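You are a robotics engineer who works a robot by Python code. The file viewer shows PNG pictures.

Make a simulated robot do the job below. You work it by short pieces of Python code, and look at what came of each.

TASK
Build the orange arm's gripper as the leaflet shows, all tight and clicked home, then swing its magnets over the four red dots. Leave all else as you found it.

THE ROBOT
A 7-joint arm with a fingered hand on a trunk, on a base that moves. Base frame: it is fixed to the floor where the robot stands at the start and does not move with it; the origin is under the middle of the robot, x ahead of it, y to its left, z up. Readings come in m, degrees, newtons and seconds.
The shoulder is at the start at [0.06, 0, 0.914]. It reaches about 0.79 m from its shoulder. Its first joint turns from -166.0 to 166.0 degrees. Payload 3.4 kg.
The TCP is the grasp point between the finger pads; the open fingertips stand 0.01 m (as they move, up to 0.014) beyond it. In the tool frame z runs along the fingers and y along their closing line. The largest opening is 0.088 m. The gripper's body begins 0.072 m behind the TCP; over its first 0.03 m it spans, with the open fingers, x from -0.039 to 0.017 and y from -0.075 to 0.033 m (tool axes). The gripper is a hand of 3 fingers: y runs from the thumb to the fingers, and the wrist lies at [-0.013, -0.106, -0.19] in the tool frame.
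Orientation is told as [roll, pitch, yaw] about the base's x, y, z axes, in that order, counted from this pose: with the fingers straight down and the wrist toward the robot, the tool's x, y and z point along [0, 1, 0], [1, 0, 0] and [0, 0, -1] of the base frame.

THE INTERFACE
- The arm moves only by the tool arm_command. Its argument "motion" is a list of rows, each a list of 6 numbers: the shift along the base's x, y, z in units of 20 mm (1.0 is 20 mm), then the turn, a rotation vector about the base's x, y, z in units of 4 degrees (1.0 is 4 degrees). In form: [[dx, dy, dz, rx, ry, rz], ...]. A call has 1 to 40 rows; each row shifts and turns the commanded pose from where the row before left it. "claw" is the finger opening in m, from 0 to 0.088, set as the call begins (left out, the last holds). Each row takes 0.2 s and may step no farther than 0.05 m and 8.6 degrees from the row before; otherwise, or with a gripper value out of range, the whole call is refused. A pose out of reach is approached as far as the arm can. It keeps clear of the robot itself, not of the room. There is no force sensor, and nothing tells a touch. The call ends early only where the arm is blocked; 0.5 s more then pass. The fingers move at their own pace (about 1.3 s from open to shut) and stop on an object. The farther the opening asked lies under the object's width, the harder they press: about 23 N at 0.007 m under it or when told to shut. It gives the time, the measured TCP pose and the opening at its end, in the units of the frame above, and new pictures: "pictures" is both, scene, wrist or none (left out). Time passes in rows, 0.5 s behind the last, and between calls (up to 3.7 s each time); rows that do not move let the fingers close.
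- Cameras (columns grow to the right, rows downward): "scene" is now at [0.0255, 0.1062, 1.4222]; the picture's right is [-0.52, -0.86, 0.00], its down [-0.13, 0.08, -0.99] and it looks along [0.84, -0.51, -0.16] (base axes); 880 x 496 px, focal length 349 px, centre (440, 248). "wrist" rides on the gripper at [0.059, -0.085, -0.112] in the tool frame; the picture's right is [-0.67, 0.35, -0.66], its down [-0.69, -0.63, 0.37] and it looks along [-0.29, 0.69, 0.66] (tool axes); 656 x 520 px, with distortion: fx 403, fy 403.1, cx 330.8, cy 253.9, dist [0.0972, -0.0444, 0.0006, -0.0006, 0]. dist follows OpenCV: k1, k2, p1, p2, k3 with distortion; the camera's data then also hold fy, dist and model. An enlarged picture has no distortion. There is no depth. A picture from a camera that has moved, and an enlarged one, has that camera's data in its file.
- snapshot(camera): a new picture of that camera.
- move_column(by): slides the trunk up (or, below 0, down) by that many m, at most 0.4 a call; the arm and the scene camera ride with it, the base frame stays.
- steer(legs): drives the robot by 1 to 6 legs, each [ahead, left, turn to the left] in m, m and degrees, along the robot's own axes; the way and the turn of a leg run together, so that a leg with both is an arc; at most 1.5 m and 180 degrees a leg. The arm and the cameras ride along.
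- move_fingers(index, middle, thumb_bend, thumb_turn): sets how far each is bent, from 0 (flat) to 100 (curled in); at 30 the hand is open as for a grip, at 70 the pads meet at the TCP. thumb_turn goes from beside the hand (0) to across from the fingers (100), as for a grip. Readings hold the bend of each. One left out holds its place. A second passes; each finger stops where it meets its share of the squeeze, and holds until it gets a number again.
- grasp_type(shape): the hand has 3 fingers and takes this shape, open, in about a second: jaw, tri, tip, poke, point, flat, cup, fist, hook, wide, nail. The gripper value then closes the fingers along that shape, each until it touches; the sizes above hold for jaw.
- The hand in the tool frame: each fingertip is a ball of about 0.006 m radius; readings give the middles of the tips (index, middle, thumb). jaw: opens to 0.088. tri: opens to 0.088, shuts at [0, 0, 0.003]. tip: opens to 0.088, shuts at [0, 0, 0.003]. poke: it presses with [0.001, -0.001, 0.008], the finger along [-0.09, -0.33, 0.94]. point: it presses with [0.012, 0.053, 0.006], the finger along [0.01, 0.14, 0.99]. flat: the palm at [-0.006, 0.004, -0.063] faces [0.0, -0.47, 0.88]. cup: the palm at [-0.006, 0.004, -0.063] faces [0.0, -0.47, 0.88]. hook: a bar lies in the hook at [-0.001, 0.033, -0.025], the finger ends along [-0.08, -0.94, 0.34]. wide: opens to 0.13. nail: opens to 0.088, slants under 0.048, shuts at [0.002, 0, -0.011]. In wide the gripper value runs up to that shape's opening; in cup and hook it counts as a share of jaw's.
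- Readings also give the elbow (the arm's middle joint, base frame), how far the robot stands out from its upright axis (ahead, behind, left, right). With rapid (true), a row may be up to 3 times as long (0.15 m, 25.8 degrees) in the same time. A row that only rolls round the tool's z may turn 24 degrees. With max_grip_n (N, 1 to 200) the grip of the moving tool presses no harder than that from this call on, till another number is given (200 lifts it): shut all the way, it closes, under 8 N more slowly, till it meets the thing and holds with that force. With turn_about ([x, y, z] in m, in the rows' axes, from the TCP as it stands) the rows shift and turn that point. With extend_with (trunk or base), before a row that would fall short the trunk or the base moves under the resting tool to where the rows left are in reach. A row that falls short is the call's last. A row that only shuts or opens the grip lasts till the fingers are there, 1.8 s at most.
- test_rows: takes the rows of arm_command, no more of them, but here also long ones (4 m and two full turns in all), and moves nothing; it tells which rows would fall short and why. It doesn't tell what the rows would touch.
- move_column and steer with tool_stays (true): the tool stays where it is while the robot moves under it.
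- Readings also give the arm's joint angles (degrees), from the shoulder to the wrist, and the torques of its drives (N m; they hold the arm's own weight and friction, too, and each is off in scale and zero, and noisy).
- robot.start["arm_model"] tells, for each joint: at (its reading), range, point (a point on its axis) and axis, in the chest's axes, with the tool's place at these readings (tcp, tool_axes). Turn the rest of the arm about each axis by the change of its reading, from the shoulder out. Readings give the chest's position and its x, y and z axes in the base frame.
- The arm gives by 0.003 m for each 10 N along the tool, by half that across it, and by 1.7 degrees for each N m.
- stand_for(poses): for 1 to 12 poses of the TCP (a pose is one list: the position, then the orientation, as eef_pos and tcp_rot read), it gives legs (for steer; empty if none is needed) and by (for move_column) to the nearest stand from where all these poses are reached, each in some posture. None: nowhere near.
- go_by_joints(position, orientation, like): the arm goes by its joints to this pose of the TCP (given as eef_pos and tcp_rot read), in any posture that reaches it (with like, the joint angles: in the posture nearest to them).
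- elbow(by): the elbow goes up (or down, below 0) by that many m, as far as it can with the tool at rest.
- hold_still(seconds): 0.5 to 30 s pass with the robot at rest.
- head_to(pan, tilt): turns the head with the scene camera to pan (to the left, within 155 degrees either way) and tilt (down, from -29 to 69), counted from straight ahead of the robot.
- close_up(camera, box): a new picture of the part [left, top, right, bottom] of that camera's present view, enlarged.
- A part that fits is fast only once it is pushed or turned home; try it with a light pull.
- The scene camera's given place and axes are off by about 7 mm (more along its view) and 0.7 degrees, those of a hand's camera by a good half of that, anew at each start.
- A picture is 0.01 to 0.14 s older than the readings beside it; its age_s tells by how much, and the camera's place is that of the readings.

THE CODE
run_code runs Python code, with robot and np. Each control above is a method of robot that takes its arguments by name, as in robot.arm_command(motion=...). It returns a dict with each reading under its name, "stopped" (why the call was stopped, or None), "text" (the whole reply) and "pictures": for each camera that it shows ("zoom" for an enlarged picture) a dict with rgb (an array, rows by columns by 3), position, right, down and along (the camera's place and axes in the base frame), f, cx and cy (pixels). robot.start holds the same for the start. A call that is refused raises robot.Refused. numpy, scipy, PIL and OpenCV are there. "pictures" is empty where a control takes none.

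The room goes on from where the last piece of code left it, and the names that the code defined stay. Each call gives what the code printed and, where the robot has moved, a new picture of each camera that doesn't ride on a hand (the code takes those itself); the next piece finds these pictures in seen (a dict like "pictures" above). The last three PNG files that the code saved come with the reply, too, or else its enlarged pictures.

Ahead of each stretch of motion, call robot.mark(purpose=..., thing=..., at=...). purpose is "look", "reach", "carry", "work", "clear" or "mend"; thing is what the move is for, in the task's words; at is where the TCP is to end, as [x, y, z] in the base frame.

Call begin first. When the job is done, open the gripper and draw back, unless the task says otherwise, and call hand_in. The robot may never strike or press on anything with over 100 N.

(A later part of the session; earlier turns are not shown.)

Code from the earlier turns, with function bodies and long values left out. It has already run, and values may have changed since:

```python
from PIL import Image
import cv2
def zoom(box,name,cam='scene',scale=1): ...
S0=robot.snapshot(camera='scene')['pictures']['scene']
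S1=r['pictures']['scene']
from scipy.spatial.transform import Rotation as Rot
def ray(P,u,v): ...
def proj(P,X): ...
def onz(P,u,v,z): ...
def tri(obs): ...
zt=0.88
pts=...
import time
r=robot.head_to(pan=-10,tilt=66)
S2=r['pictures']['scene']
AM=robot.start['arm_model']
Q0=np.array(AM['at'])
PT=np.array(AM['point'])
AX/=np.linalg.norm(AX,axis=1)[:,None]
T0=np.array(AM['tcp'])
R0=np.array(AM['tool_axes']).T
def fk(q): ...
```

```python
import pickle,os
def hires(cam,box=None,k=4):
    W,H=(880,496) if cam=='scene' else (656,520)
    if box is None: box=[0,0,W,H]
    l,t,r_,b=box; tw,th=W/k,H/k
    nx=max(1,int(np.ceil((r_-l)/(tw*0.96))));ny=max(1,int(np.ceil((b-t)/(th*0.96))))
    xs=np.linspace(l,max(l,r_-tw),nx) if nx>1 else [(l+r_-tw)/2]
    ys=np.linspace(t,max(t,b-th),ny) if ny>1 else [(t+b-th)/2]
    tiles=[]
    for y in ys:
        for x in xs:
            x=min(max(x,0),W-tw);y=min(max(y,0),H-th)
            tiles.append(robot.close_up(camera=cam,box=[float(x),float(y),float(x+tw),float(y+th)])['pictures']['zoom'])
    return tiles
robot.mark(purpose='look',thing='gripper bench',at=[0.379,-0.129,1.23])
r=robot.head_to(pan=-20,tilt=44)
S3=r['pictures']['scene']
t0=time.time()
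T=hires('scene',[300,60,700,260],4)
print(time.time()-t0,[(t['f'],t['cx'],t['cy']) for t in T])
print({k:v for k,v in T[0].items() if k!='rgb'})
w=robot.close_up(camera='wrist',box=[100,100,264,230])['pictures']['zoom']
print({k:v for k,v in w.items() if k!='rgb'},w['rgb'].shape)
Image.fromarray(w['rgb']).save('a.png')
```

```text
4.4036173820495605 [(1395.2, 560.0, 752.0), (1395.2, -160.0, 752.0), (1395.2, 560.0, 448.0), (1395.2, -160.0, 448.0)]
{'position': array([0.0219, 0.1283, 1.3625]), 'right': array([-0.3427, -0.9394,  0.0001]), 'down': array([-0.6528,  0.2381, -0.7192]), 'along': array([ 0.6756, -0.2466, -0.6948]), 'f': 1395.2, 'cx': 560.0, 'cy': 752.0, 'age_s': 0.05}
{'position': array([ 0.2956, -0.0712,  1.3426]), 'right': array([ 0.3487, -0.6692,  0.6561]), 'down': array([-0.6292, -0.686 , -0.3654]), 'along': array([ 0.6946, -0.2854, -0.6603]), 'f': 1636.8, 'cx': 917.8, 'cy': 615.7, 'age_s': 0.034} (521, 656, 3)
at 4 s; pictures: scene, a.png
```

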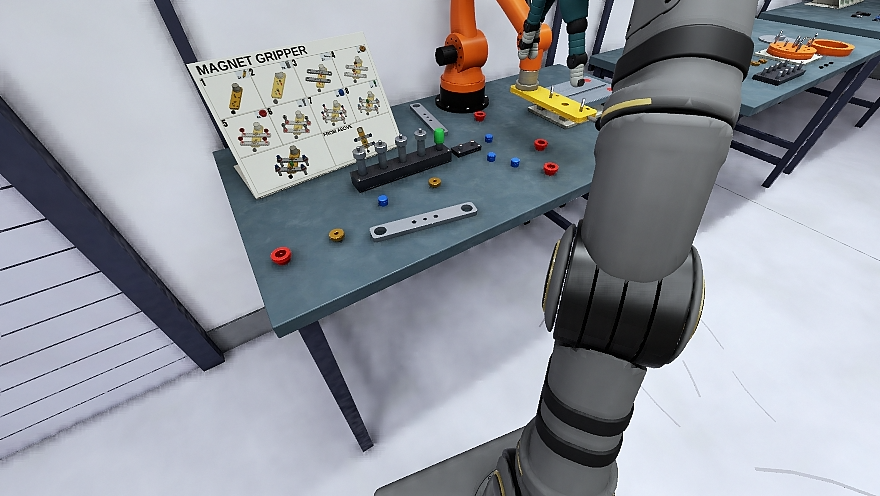

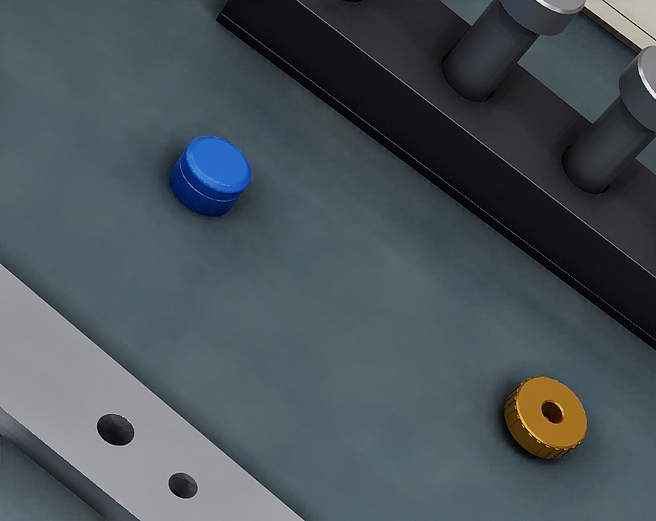

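```python
V={}
def mosaic(cam,box=None,k=4,name=None):
    T=hires(cam,box,k)
    f=float(np.median([t['f'] for t in T]))
    ext=[]
    for t in T:
        h,w=t['rgb'].shape[:2];s=f/t['f']
        ext.append([-t['cx']*s,-t['cy']*s,(w-t['cx'])*s,(h-t['cy'])*s])
    ext=np.array(ext);x0,y0=ext[:,0].min(),ext[:,1].min();x1,y1=ext[:,2].max(),ext[:,3].max()
    Wd,Hd=int(round(x1-x0)),int(round(y1-y0));img=np.zeros((Hd,Wd,3),np.uint8)
    for t,e in zip(T,ext):
        s=f/t['f'];M=np.array([[s,0,e[0]-x0+0.5*s-0.5],[0,s,e[1]-y0+0.5*s-0.5]])
        wi=cv2.warpAffine(t['rgb'],M,(Wd,Hd),flags=cv2.INTER_CUBIC,borderMode=cv2.BORDER_REPLICATE)
        m=cv2.warpAffine(np.ones(t['rgb'].shape[:2],np.uint8),M,(Wd,Hd),flags=cv2.INTER_NEAREST)>0
        img[m]=wi[m]
    P={kk:np.array(T[0][kk]) for kk in ('position','right','down','along')}
    P.update(rgb=img,f=f,cx=-x0-0.5,cy=-y0-0.5,cam=cam,rd=dict(LAST))
    if name: V[name]=P
    return P
LAST={}
def keep(r):
    global LAST
    LAST={k:v for k,v in r.items() if k not in('pictures','text')}
    return r
keep(r)
def show(P,name='a.png',box=None,w=1400,pts=None):
    im=P['rgb'] if isinstance(P,dict) else P
    im=im.copy()
    if pts is not None:
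        for u,v in np.atleast_2d(pts): cv2.drawMarker(im,(int(round(u)),int(round(v))),(255,0,255),cv2.MARKER_CROSS,9,1)
    if box is not None:
        l,t,r_,b=[int(x) for x in box];im=im[max(t,0):b,max(l,0):r_]
    s=w/im.shape[1]
    Image.fromarray(cv2.resize(im,None,fx=s,fy=s,interpolation=cv2.INTER_AREA if s<1 else cv2.INTER_CUBIC)).save(name)
    return s
mosaic('scene',[255,70,640,280],6,'s0')
mosaic('wrist',[0,40,400,320],3,'w0')
robot.mark(purpose='reach',thing='gripper bench',at=[0.70,-0.39,1.41])
r=keep(robot.move_column(by=0.18));print(r['text'])
mosaic('scene',[255,10,620,220],6,'s1')
mosaic('wrist',[0,40,400,320],3,'w1')
show(V['s1'],'a.png')
```

```text
time_s: 6.6
eef_pos: [0.3823, -0.1292, 1.4107]
tcp_rot: [0.0, 0.0, 0.0]
finger_gap: 0.0877
shape: jaw
bend: [30.0, 30.0, 30.0, 97.0]
fingertips: [[0.0046, 0.0494, 0.0017], [-0.0094, 0.0501, 0.0038], [0.0007, -0.0503, 0.0016]]
joint angles: [16.5, 11.3, -27.8, 30.5, 30.6, 107.1, -24.7]
joint torques: [1.2, -5.41, -0.69, -3.44, 0.28, -0.39, 0.24]
elbow: [0.1321, -0.0384, 1.3434]
trunk travel left (down, up): [-0.567, 0.023]
robot x, y, heading: [-0.0036, -0.002, 0.1]
stands out: [0.445, 0.245, 0.24, 0.236]
chest position: [-0.0003, 0.0007, 1.0938]
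chest axes: [[1.0, 0.0, 0.0004], [0.0, 1.0, -0.0003], [-0.0004, 0.0003, 1.0]]
head pan, tilt: [-20.0, 44.0]
at 7 s; pictures: scene, a.png
```

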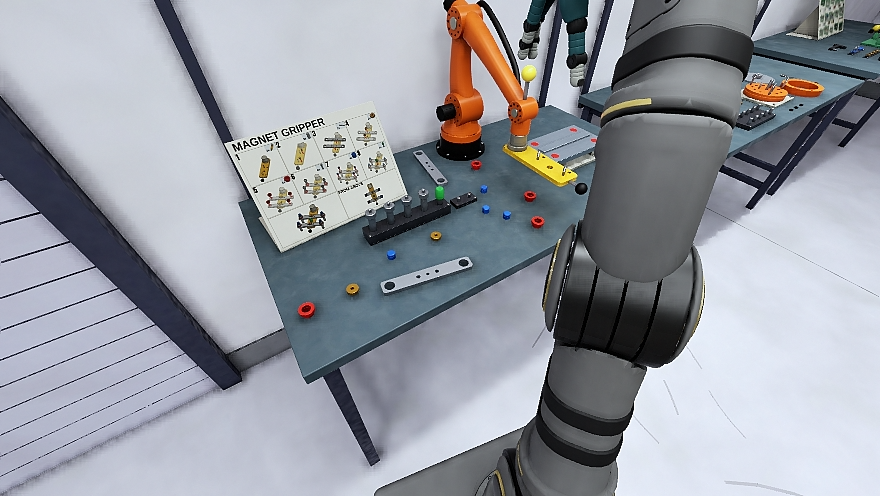

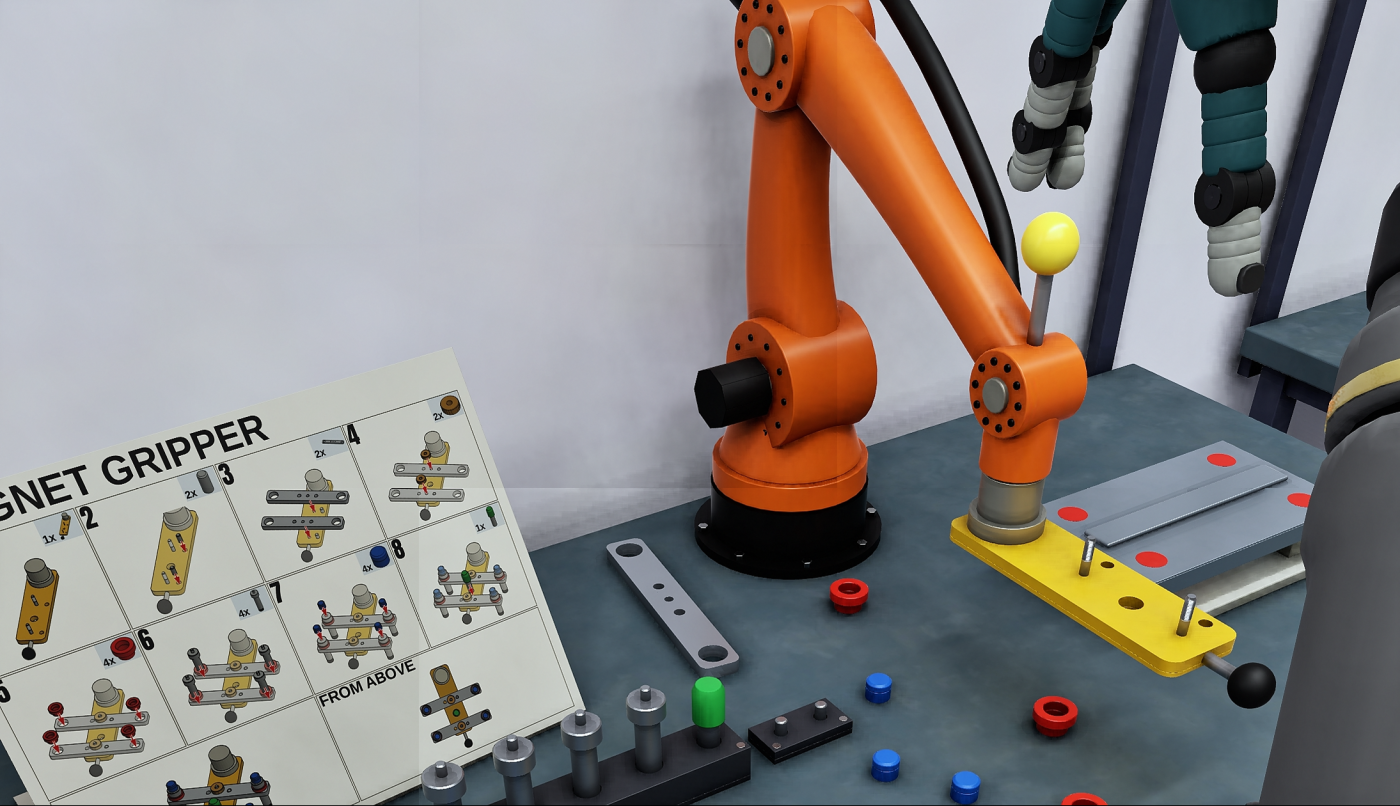

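```python
mosaic('scene',[285,140,600,330],6,'s1')
th=np.radians(12.7)
ed=np.array([np.cos(th),np.sin(th),0]);es=np.array([np.sin(th),-np.cos(th),0]);O=np.array([0.4125,0.270,0])
def ds(p): p=np.array(p,float);return np.array([(p-O)@ed,(p-O)@es,p[2]])
def xy(d,s,z=0): return O+d*ed+s*es+np.array([0,0,z])
S4=seen['scene']
print(ds(onz(S4,306,376,0.88)),ds(onz(S4,550,254,0.88)),ds(onz(S4,240,202,0.88)))
goal=xy(-0.245,0.58);print(goal)
c,s_=np.cos(-th/2),np.sin(-th/2)
leg=[(c*goal[0]-s_*goal[1])/0.998,(s_*goal[0]+c*goal[1])/0.998,12.7];print(leg)
robot.mark(purpose='reach',thing='gripper bench',at=[0.70,-0.39,1.41])
r=keep(robot.steer(legs=[leg]));print(r['text'])
print(ds(r['robot x, y, heading']))
```

```text
[0.0011 0.0027 0.88  ] [-0.0148  0.6591  0.88  ] [0.6828 0.0043 0.88  ]
[ 0.301  -0.3497  0.    ]
[np.float64(0.2610057824001155), np.float64(-0.38158185050546484), 12.7]
time_s: 9.5
eef_pos: [0.6993, -0.392, 1.4102]
tcp_rot: [-0.2, 0.0, 12.6]
finger_gap: 0.0877
shape: jaw
bend: [30.0, 30.0, 30.0, 97.0]
fingertips: [[0.0046, 0.0494, 0.0017], [-0.0094, 0.0501, 0.0038], [0.0007, -0.0503, 0.0016]]
joint angles: [16.6, 11.4, -27.8, 30.3, 30.8, 107.2, -24.7]
joint torques: [0.38, -6.04, -0.75, -2.99, 0.11, -0.54, 0.24]
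elbow: [0.4385, -0.3574, 1.3419]
trunk travel left (down, up): [-0.567, 0.023]
robot x, y, heading: [0.2992, -0.3464, 12.4]
stands out: [0.445, 0.278, 0.27, 0.275]
chest position: [0.2978, -0.3493, 1.0941]
chest axes: [[0.9758, 0.2187, 0.0007], [-0.2187, 0.9758, -0.0006], [-0.0008, 0.0005, 1.0]]
head pan, tilt: [-20.0, 44.0]
[-0.246   0.5764 12.4   ]
at 10 s; pictures: scene, 060_zoom.png, 061_zoom.png, 062_zoom.png
```

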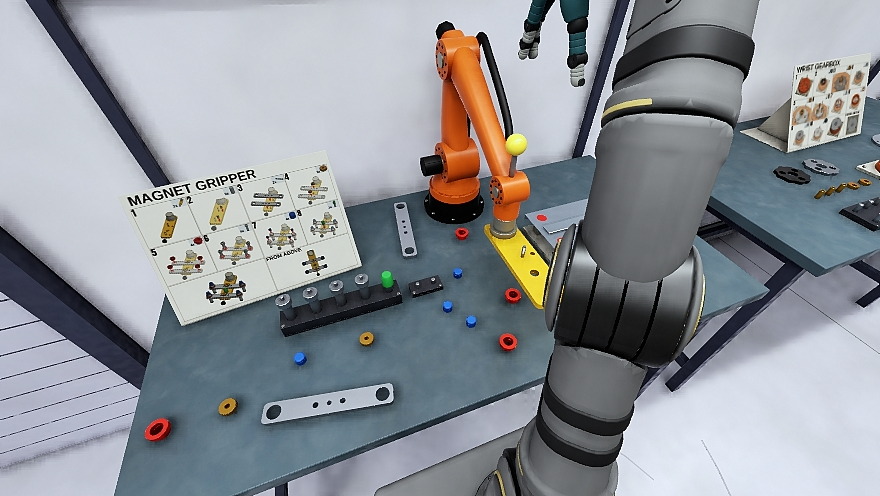

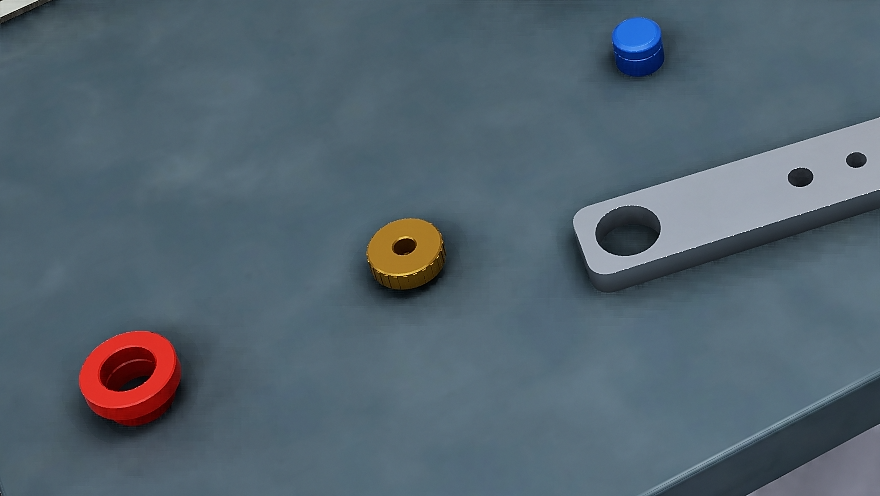

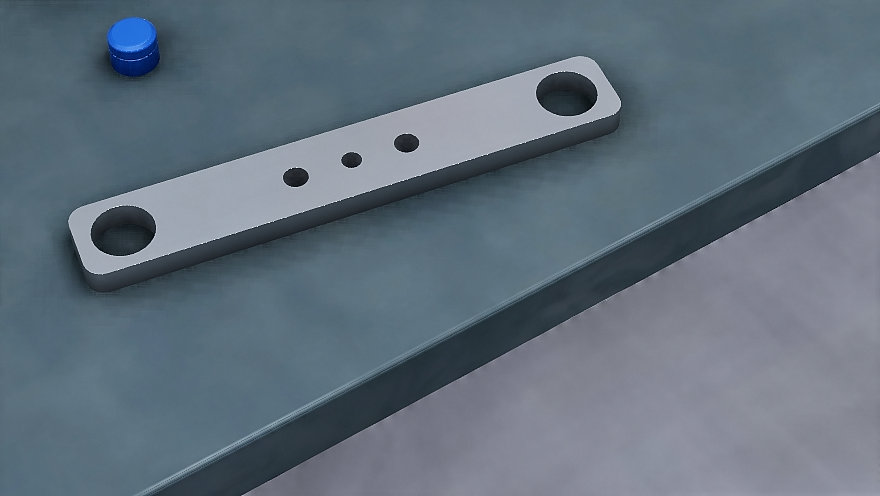

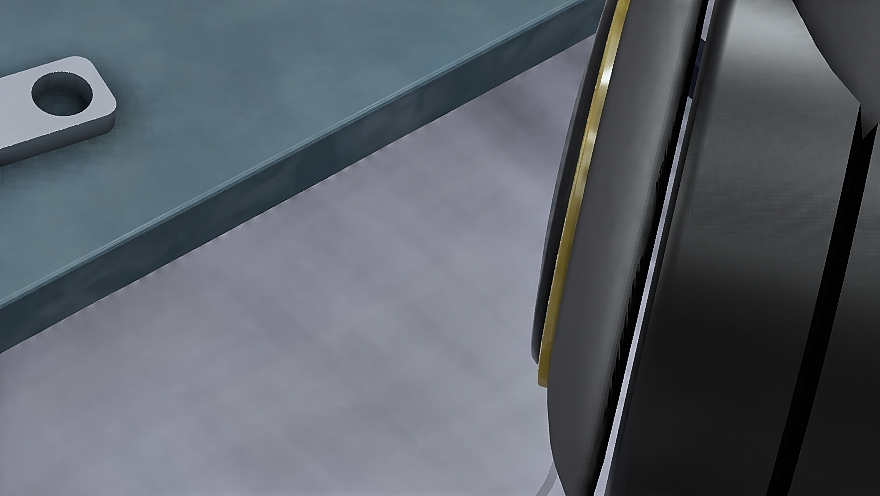

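```python
mosaic('scene',[135,190,600,450],6,'s2')
mosaic('wrist',[0,0,656,520],3,'w2')
show(V['s2'],'a.png',w=1600)
show(V['w2'],'b.png',w=1100)
print(V['s2']['rgb'].shape,V['w2']['rgb'].shape)
```

```text
(1559, 2789, 3) (1548, 1946, 3)
at 10 s; pictures: a.png, b.png
```

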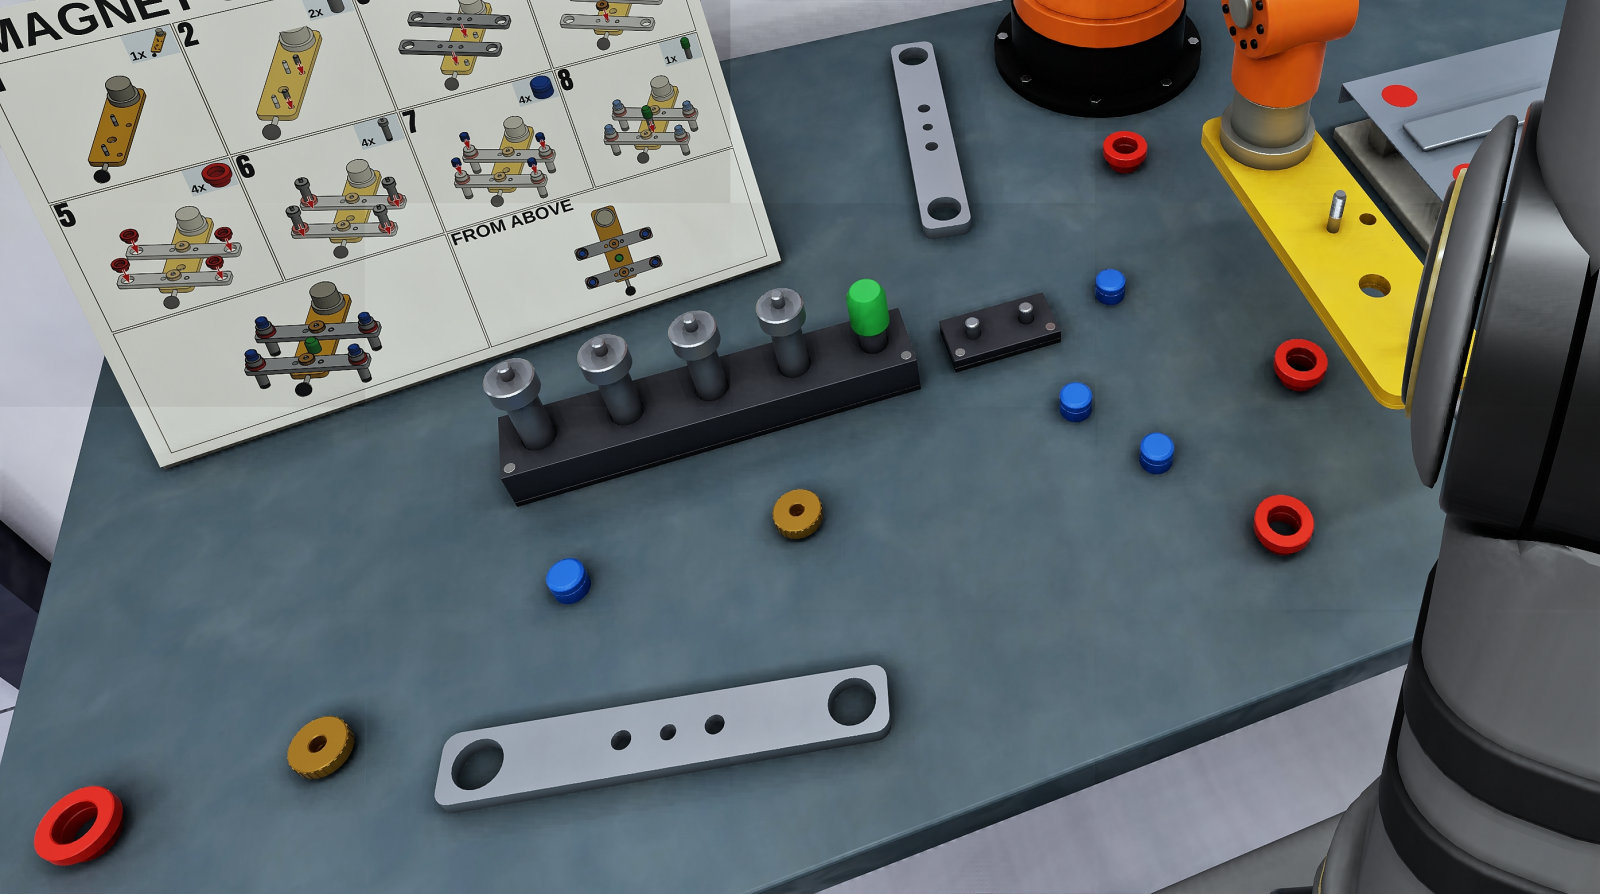

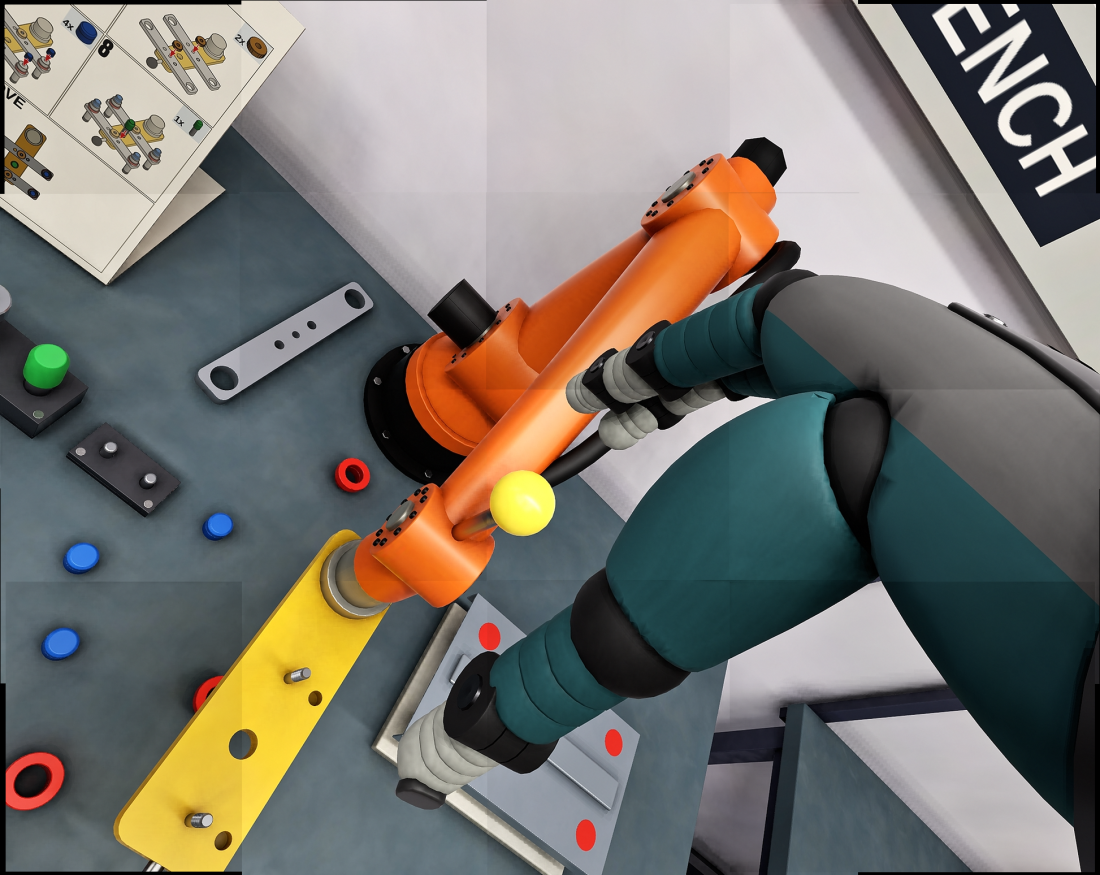

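```python
from scipy.ndimage import map_coordinates,gaussian_filter
from scipy.optimize import least_squares
def backz(P,uv,z,n=None,C=None):
    uv=np.atleast_2d(uv);x=(uv[:,0]-P['cx'])/P['f'];y=(uv[:,1]-P['cy'])/P['f']
    d=x[:,None]*P['right']+y[:,None]*P['down']+P['along']
    return P['position']+d*((z-P['position'][2])/d[:,2])[:,None]
def circ3(p):
    A=np.c_[2*p,np.ones(len(p))];b=(p**2).sum(1);s=np.linalg.lstsq(A,b,rcond=None)[0]
    return s[:2],np.sqrt(max(s[2]+s[:2]@s[:2],1e-12))
RS=np.random.RandomState(0)
def edgefit(P,C,r,w=6,arc=None,rtol=0.25,fixr=False,N=120,pol=0,thr=0.7):
    C=np.array(C,float);r0=r
    c0=proj(P,C)[0];rp=P['f']*r/np.linalg.norm(C-P['position']);m=int(rp*2.2+w*2+12)
    H,W=P['rgb'].shape[:2];l,t=max(int(c0[0])-m,0),max(int(c0[1])-m,0)
    sub=P['rgb'][t:max(int(c0[1])+m,0),l:max(int(c0[0])+m,0)].astype(float)
    if sub.size<100 or not(0<=c0[0]<W and 0<=c0[1]<H): return None
    sub=gaussian_filter(sub,(0.8,0.8,0))
    a=np.linspace(0,2*np.pi,N,endpoint=False)
    if arc is not None:   # arc=(centre deg from the direction towards the camera, half width deg)
        b=np.arctan2(*(P['position']-C)[[1,0]]);a=b+np.radians(arc[0]+np.linspace(-arc[1],arc[1],N))
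    E=np.c_[np.cos(a),np.sin(a),0*a];Tn=np.c_[-np.sin(a),np.cos(a),0*a]
    for ww in (w,max(2.5,w/3)):
        p=proj(P,C+r*E);tg=proj(P,C+r*E+1e-5*Tn)-p;tg/=np.linalg.norm(tg,axis=1)[:,None];nr=np.c_[tg[:,1],-tg[:,0]]
        nr*=np.sign(((p-proj(P,C))*nr).sum(1))[:,None]
        s=np.arange(-ww-1,ww+1.01,0.25);q=p[:,None]+nr[:,None]*s[None,:,None]
        I=np.stack([map_coordinates(sub[...,c],[q[...,1]-t,q[...,0]-l],order=1,mode='nearest') for c in range(3)],-1)
        D=I[:,4:]-I[:,:-4];g=np.linalg.norm(D,axis=-1);ss=s[2:-2]
        if pol: g=g*(pol*D.sum(-1)>0)
        g=gaussian_filter(g,(0,1.5));k=g.argmax(1);gm=g.max(1);ok=(k>0)&(k<len(ss)-1)&(gm>4)
        if ok.sum()<12: return None
        e=(p+nr*ss[k][:,None])[ok];X=backz(P,e,C[2])[:,:2]-C[:2];px=np.linalg.norm(C-P['position'])/P['f']
        best=None
        for _ in range(200):
            cc,rr=circ3(X[RS.choice(len(X),3,replace=False)])
            if abs(rr-r0)>rtol*r0: continue
            sc=np.exp(-0.5*((np.linalg.norm(X-cc,axis=1)-rr)/(thr*px))**2).sum()
            if best is None or sc>best[0]: best=(sc,cc,rr)
        if best is None: return None
        _,cc,rr=best
        if fixr:
            o=least_squares(lambda v:(np.linalg.norm(X-v,axis=1)-r0)/px,cc,loss='cauchy',f_scale=thr,x_scale=1e-3);cc=o.x;rr=r0
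        else:
            o=least_squares(lambda v:(np.linalg.norm(X-v[:2],axis=1)-v[2])/px,[*cc,rr],loss='cauchy',f_scale=thr,x_scale=1e-3);cc=o.x[:2];rr=o.x[2]
        inl=np.abs(o.fun)<2*thr
        C=C+np.r_[cc,0];r=rr
    return dict(C=C,r=r,uv=proj(P,C)[0],inl=inl.sum()/N,rms=float(np.sqrt((o.fun[inl]**2).mean())) if inl.any() else 9,e=e[inl])
def circpts(C,r,N=90):
    a=np.linspace(0,2*np.pi,N);return np.array(C)+r*np.c_[np.cos(a),np.sin(a),0*a]
def crop(P,C,half,out=220,circs=(),pts=None):
    c=proj(P,C)[0];h=P['f']*half/np.linalg.norm(np.array(C)-P['position']);s=out/(2*h)
    M=np.array([[s,0,-(c[0]-h)*s],[0,s,-(c[1]-h)*s]]);im=cv2.warpAffine(P['rgb'],M,(out,out),flags=cv2.INTER_CUBIC)
    for cc in circs:
        q=(proj(P,circpts(cc[0],cc[1],48))-(c-h))*s
        for u,v in q: cv2.circle(im,(int(u*16),int(v*16)),12,cc[2] if len(cc)>2 else (255,0,255),-1,cv2.LINE_AA,4)
    if pts is not None:
        for u,v in (proj(P,pts)-(c-h))*s: cv2.drawMarker(im,(int(round(u)),int(round(v))),(0,255,0),cv2.MARKER_CROSS,9,1)
    return im
def sheet(ims,name='a.png',cols=7,labels=None):
    h,w=ims[0].shape[:2];rows=(len(ims)+cols-1)//cols;S=np.zeros((rows*h,min(cols,len(ims))*w,3),np.uint8)
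    for i,im in enumerate(ims):
        im=im.copy()
        if labels: cv2.putText(im,labels[i],(3,14),cv2.FONT_HERSHEY_SIMPLEX,0.45,(255,255,255),1,cv2.LINE_AA)
        S[i//cols*h:(i//cols+1)*h,i%cols*w:(i%cols+1)*w]=im
    Image.fromarray(S).save(name)
ks=2789/1600;kw=1946/1100
s2p={'b1L':(478,764),'b1l':(621,740),'b1c':(668,732),'b1r':(714,724),'b1R':(852,701),'b2F':(913,56),'b2f':(924,108),'b2c':(928,127),'b2n':(931,146),'b2N':(944,208),
'pD_rear':(1368,219),'pS':(1375,285),'dot1':(1399,96),'red4':(1125,146),'red3':(1301,359),'red2':(1284,520),'red1':(76,822),'nutL':(317,744),'nutR':(797,510),'dw1':(972,323),'dw2':(1026,308),
'sc1':(960,352),'sc2':(1050,326),'sc3':(906,355),'sc4':(509,468),'cap1':(566,574),'cap2':(1076,395),'cap3':(1157,446),'cap4':(1110,279)}
w2p={'b2F':(354,299),'b2f':(311,325),'b2c':(295,335),'b2n':(279,344),'b2N':(224,377),'pD_rear':(315,698),'pS':(243,744),'dot1':(489,636),'red4':(352,475),'red2':(34,780),'dw1':(110,448),'dw2':(150,480),'sc1':(80,451),'sc2':(148,504),'sc3':(38,414),'cap2':(82,556),'cap3':(61,642),'cap4':(218,525)}
for k in w2p: print(k,*tri([(V['s2'],*(np.array(s2p[k])*ks)),(V['w2'],*(np.array(w2p[k])*kw))]))
```

```text
b2F [ 1.1391 -0.2073  0.9091] [0.0035910519566050014, 0.003591051956604809]
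b2f [ 1.0722 -0.2124  0.9051] [0.004070458038879005, 0.00407045803887912]
b2c [ 1.0494 -0.2143  0.9034] [0.00409115453951976, 0.004091154539519507]
b2n [ 1.0289 -0.2151  0.9007] [0.004343426864813754, 0.0043434268648137936]
b2N [ 0.9597 -0.2203  0.8972] [0.004802786893175955, 0.004802786893175947]
pD_rear [ 0.7951 -0.4787  1.0133] [0.006831508202691334, 0.006831508202691288]
pS [ 0.7429 -0.4664  1.011 ] [0.006677222610272122, 0.00667722261027189]
dot1 [ 0.982  -0.5757  0.9514] [0.008126506021980773, 0.008126506021980636]
red4 [ 0.9953 -0.3666  0.9127] [0.0053443767712418, 0.005344376771241738]
red2 [ 0.6677 -0.4079  0.8866] [0.006422916221227796, 0.0064229162212278085]
dw1 [ 0.838  -0.2321  0.9012] [0.004497351248835673, 0.00449735124883566]
dw2 [ 0.8462 -0.2707  0.9019] [0.004651150954471203, 0.004651150954471254]
sc1 [ 0.8225 -0.2216  0.8903] [0.004924619565647939, 0.004924619565647918]
sc2 [ 0.8368 -0.2861  0.8913] [0.005102115879281495, 0.005102115879281671]
sc3 [ 0.81   -0.1856  0.9082] [0.004561110471904834, 0.0045611104719050196]
cap2 [ 0.775  -0.295   0.8915] [0.005595471796463085, 0.0055954717964629384]
cap3 [ 0.7294 -0.3407  0.8895] [0.006083020189261445, 0.006083020189261494]
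cap4 [ 0.8666 -0.3334  0.9011] [0.005288863975504937, 0.00528886397550489]
at 10 s; pictures: none, as the robot has not moved
```

```python
G={'b1L':(.892,.012),'b1l':(.892,.005),'b1c':(.892,.004),'b1r':(.892,.005),'b1R':(.892,.012),'b2F':(.892,.012),'b2f':(.892,.005),'b2c':(.892,.004),'b2n':(.892,.005),'b2N':(.892,.012),
'pD_rear':(1.01,.005),'pS':(1.01,.009),'dot1':(.93,.014),'red4':(.898,.0095),'red3':(.898,.0095),'red2':(.898,.0095),'red1':(.898,.0095),'nutL':(.896,.004),'nutR':(.896,.004),
'sc1':(.892,.003),'sc2':(.892,.003),'sc3':(.915,.003),'sc4':(.915,.003)}
F={};OBS={}
ims=[];lb=[]
for k,(z,r0) in G.items():
    C=onz(V['s2'],*(np.array(s2p[k])*ks),z);o=edgefit(V['s2'],C,r0,w=5)
    if o is None: print(k,'none');continue
    F[k]=[o['C'],o['r']];OBS['s2',k]=o['uv'];print(k,o['C'],round(o['r']*1000,2),round(o['inl'],2),round(o['rms'],2))
    ims.append(crop(V['s2'],o['C'],max(o['r']*1.7,0.01),170,[(o['C'],o['r'])]));lb.append(k)
sheet(ims,'a.png',8,lb)
ims=[];lb=[]
for v in ('s0','s1','w0','w1','w2'):
    for k in ('b1L','b1R','b2N','b2F','red2','red4','pS','nutR'):
        ims.append(crop(V[v],F[k][0],0.035,150,[F[k]]));lb.append(v+k)
sheet(ims,'b.png',8,lb)
```

```text
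b1L [0.5761 0.0461 0.892 ] 13.0 1.0 0.15
b1l [ 0.579  -0.0269  0.892 ] 5.22 1.0 0.12
b1c [ 0.58   -0.0513  0.892 ] 4.25 1.0 0.11
b1r [ 0.581  -0.0757  0.892 ] 5.23 1.0 0.11
b1R [ 0.584  -0.1489  0.892 ] 13.05 1.0 0.14
b2F [ 1.158  -0.2099  0.892 ] 13.11 1.0 0.22
b2f [ 1.084  -0.2153  0.892 ] 5.24 1.0 0.12
b2c [ 1.0593 -0.2171  0.892 ] 4.26 1.0 0.12
b2n [ 1.0346 -0.2189  0.892 ] 5.25 1.0 0.15
b2N [ 0.9607 -0.2243  0.892 ] 13.11 1.0 0.2
pD_rear [ 0.7957 -0.4865  1.01  ] 5.27 1.0 0.15
pS [ 0.741  -0.4727  1.01  ] 9.39 1.0 0.15
dot1 [ 1.0043 -0.5968  0.93  ] 14.2 1.0 0.25
red4 [ 1.0087 -0.3745  0.898 ] 10.23 1.0 0.28
red3 [ 0.777  -0.4549  0.898 ] 10.28 1.0 0.18
red2 [ 0.6584 -0.4104  0.898 ] 10.29 0.99 0.25
red1 [0.5701 0.2384 0.898 ] 10.08 1.0 0.2
nutL [0.5958 0.1302 0.896 ] 4.32 0.97 0.35
nutR [ 0.7049 -0.1173  0.896 ] 4.45 0.97 0.52
sc1 [ 0.8178 -0.2258  0.892 ] 3.47 1.0 0.14
sc2 [ 0.8327 -0.2904  0.892 ] 3.51 1.0 0.14
sc3 [ 0.8013 -0.1898  0.915 ] 3.48 1.0 0.16
sc4 [0.7449 0.0543 0.915 ] 3.45 1.0 0.18
at 10 s; pictures: a.png, b.png
```

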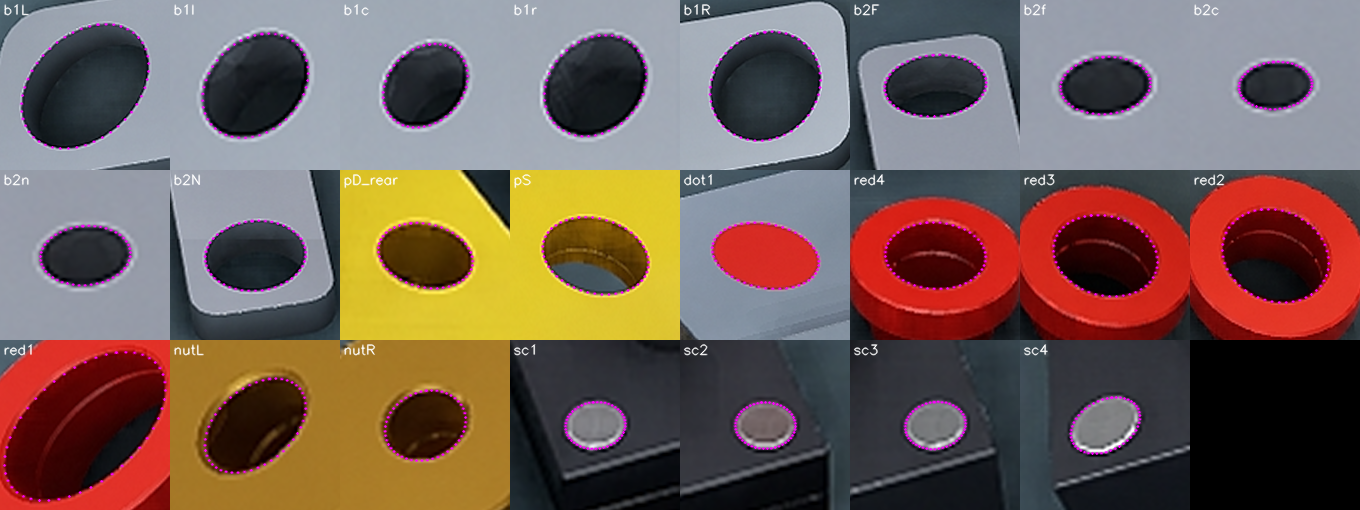

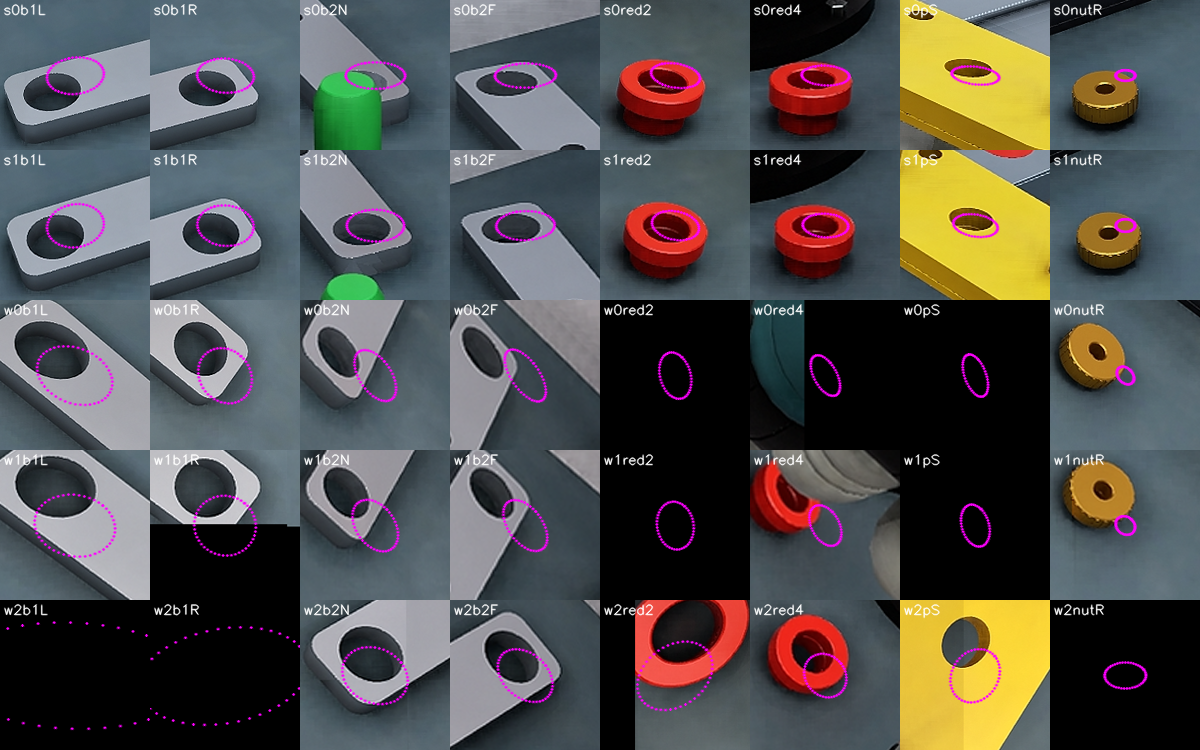

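```python
def findcirc(P,C,r,search=0.015,pol=0,**kw):
    C=np.array(C,float);dist=np.linalg.norm(C-P['position'])
    if (C-P['position'])@P['along']<0.02: return None
    c0=proj(P,C)[0];H,W=P['rgb'].shape[:2]
    if not(0<=c0[0]<W and 0<=c0[1]<H): return None
    S=int(search*P['f']/dist)+1
    a=np.linspace(0,2*np.pi,64,endpoint=False);E=np.c_[np.cos(a),np.sin(a),0*a];Tn=np.c_[-np.sin(a),np.cos(a),0*a]
    p=proj(P,C+r*E);tg=proj(P,C+r*E+1e-5*Tn)-p;tg/=np.linalg.norm(tg,axis=1)[:,None];nr=np.c_[tg[:,1],-tg[:,0]]
    nr*=np.sign(((p-c0)*nr).sum(1))[:,None]
    m=int(np.abs(p-c0).max())+S+6
    if m>1500: return None
    l,t=int(c0[0])-m,int(c0[1])-m
    sub=cv2.warpAffine(P['rgb'],np.array([[1.,0,-l],[0,1,-t]]),(2*m,2*m),borderMode=cv2.BORDER_REPLICATE).astype(np.float32)
    sg=max(1.0,0.04*np.abs(p-c0).max())
    sub=cv2.GaussianBlur(sub,(0,0),sg);gx=cv2.Sobel(sub,cv2.CV_32F,1,0)/8*sg;gy=cv2.Sobel(sub,cv2.CV_32F,0,1)/8*sg
    acc=np.zeros((2*S+1,2*S+1))
    for q,n in zip(p,nr):
        u,v=int(round(q[0]-l)),int(round(q[1]-t));sl=(slice(v-S,v+S+1),slice(u-S,u+S+1))
        dn=gx[sl]*n[0]+gy[sl]*n[1];dt=-gx[sl]*n[1]+gy[sl]*n[0]
        g=np.linalg.norm(dn,axis=-1)
        if pol: g=g*(pol*dn.sum(-1)>0)
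        acc+=np.sqrt(np.maximum(g-np.linalg.norm(dt,axis=-1),0))
    j,i=np.unravel_index(acc.argmax(),acc.shape)
    C1=backz(P,c0+[i-S,j-S],C[2])[0]
    return edgefit(P,C1,r,w=max(3,2*sg),pol=pol,**kw)
F['pD_front']=[onz(V['w2'],223*kw,840*kw,1.01)+[0.003,-0.01,0],0.00527]
POL={k:(-1 if k[:2] in('sc','do') else 1) for k in F};POL['dot1']=0
ims=[];lb=[]
for v in ('s0','s1','w0','w1','w2'):
    for k in F:
        o=findcirc(V[v],F[k][0],F[k][1],0.022 if F[k][1]>0.009 or k[0] in 'np' else 0.018,pol=POL[k],rtol=0.12)
        if o is None or o['inl']<0.8: continue
        OBS[v,k]=o['uv'];ims.append(crop(V[v],o['C'],max(o['r']*2,0.018),110,[(o['C'],o['r'])]));lb.append(v+k)
        print(v,k,((o['C']-F[k][0])*1000).round(1)[:2],round(o['r']*1000,2),round(o['inl'],2),end=' | ')
sheet(ims,'a.png',13,lb)
```

```text
s0 b1L [-7.5 12.6] 13.0 1.0 | s0 b1l [-6.9 12.3] 5.21 1.0 | s0 b1c [-6.7 12.2] 4.26 1.0 | s0 b1r [-6.5 12. ] 5.23 1.0 | s0 b1R [-5.9 11.6] 13.08 1.0 | s0 b2F [-5.3 10. ] 13.13 1.0 | s0 b2f [-5.2 10.1] 5.2 1.0 | s0 b2c [-5.2 10.1] 4.15 1.0 | s0 b2n [-5.2 10.2] 5.23 1.0 | s0 pD_rear [ 8.5 -2.3] 5.29 1.0 | s0 pS [ 7.7 -1.8] 9.46 1.0 | s0 red4 [-1.8  7.7] 10.06 0.96 | s0 red3 [-1.5  7.3] 10.25 0.95 | s0 red2 [-2.4  8. ] 10.17 1.0 | s0 red1 [-8.1 12.5] 10.04 1.0 | s0 nutL [-9.3 13.7] 4.23 0.88 | s0 nutR [-7.3 12.4] 4.2 0.95 | s0 sc2 [-3.2  8.9] 3.6 1.0 | s0 sc3 [-7.1 12.2] 3.57 1.0 | s0 sc4 [-9.5 13.4] 3.51 1.0 | s0 pD_front [-1.5 -5.6] 5.28 1.0 | s1 b1L [-3.4 10.4] 13.07 1.0 | s1 b1l [-3.   9.6] 5.24 1.0 | s1 b1c [-2.9  9.3] 4.26 1.0 | s1 b1r [-2.7  9.1] 5.23 1.0 | s1 b1R [-2.4  8.3] 13.14 1.0 | s1 b2F [-0.1  6.9] 13.15 1.0 | s1 b2f [-0.3  6.9] 5.21 1.0 | s1 b2c [-0.4  7. ] 4.23 1.0 | s1 b2n [-0.3  6.9] 5.21 1.0 | s1 b2N [-0.5  7. ] 13.16 1.0 | s1 pD_rear [ 5.6 -1.4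] 5.27 1.0 | s1 pS [ 5.2 -1.2] 9.41 1.0 | s1 dot1 [ 8.1 -4.6] 14.28 1.0 | s1 red4 [1.1 4.7] 10.17 1.0 | s1 red3 [0.8 4. ] 10.31 1.0 | s1 red2 [-0.   4.6] 10.24 1.0 | s1 red1 [-3.7 11.6] 10.15 1.0 | s1 nutL [-4.2 12. ] 4.34 0.98 | s1 nutR [-2.5  9.2] 4.34 1.0 | s1 sc1 [-0.3  6.3] 3.65 1.0 | s1 sc2 [0.2 5.6] 3.54 1.0 | s1 sc3 [-1.7  8.5] 3.53 1.0 | s1 sc4 [-3.3 11.1] 3.44 1.0 | s1 pD_front [-4.  -4.6] 5.27 1.0 | w0 b1L [ 1.7 12.2] 12.75 1.0 | w0 b1l [ 1.8 13.4] 5.12 1.0 | w0 b1c [ 1.8 13.9] 4.14 1.0 | w0 b1r [ 1.9 14.4] 5.1 1.0 | w0 b1R [ 1.9 16. ] 12.72 1.0 | w0 b2F [-16.4  21.9] 12.65 1.0 | w0 b2f [-13.7  21.5] 5.0 1.0 | w0 b2c [-12.9  21.3] 4.02 1.0 | w0 b2n [-12.1  21.1] 4.99 1.0 | w0 b2N [-9.6 20.7] 12.66 1.0 | w0 nutL [ 0.8 11.3] 4.27 0.98 | w0 nutR [-1.7 16.4] 4.2 1.0 | w0 sc1 [-4.5 19.3] 3.48 1.0 | w0 sc3 [-5.5 19. ] 3.38 1.0 | w0 sc4 [-3.3 12.9] 3.39 1.0 | w1 b1L [ 7.1 15.4] 12.91 1.0 | w1 b1l [ 7.2 15.7] 5.16 1.0 | w1 b1c [ 7.2 15.8] 4.2 1.0 | w1 b1r [ 7.2 16. ] 5.16 1.0 | w1 b1R [ 7.3 16.7] 12.89 1.0 | w1 b2F [-2.1 21.3] 12.87 1.0 | w1 b2f [-0.7 20.8] 5.09 1.0 | w1 b2c [-0.3 20.7] 4.1 1.0 | w1 b2n [ 0.1 20.5] 5.09 1.0 | w1 b2N [ 1.5 20.1] 12.87 1.0 | w1 red4 [ 0.3 22.8] 10.47 0.82 | w1 nutR [ 5.8 17.4] 4.4 1.0 | w1 sc1 [ 3.8 18.9] 3.46 1.0 | w1 sc2 [ 3.4 19.9] 3.45 1.0 | w1 sc3 [ 3.9 18.8] 3.46 1.0 | w1 sc4 [ 5.4 16.4] 3.41 1.0 | w2 b2F [0.2 9.9] 12.85 1.0 | w2 b2f [2.  9.5] 5.13 1.0 | w2 b2c [2.5 9.4] 4.17 1.0 | w2 b2n [3.1 9.2] 5.13 1.0 | w2 b2N [4.7 8.7] 12.86 1.0 | w2 pD_rear [ 3.5 13.2] 5.16 1.0 | w2 pS [ 5.  12.2] 9.19 1.0 | w2 dot1 [-4.3 19.9] 13.77 0.91 | w2 red4 [ 2.4 12.1] 10.07 1.0 | w2 red3 [  0.2 -29. ] 11.2 1.0 | w2 red2 [10.3  9.4] 10.21 1.0 | w2 sc1 [6.9 7.9] 3.4 1.0 | w2 sc2 [6.6 9. ] 3.36 1.0 | w2 sc3 [8.8 6.4] 3.38 1.0 | w2 pD_front [-3.1  9.8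] 5.18 1.0 |
at 10 s; pictures: a.png
```

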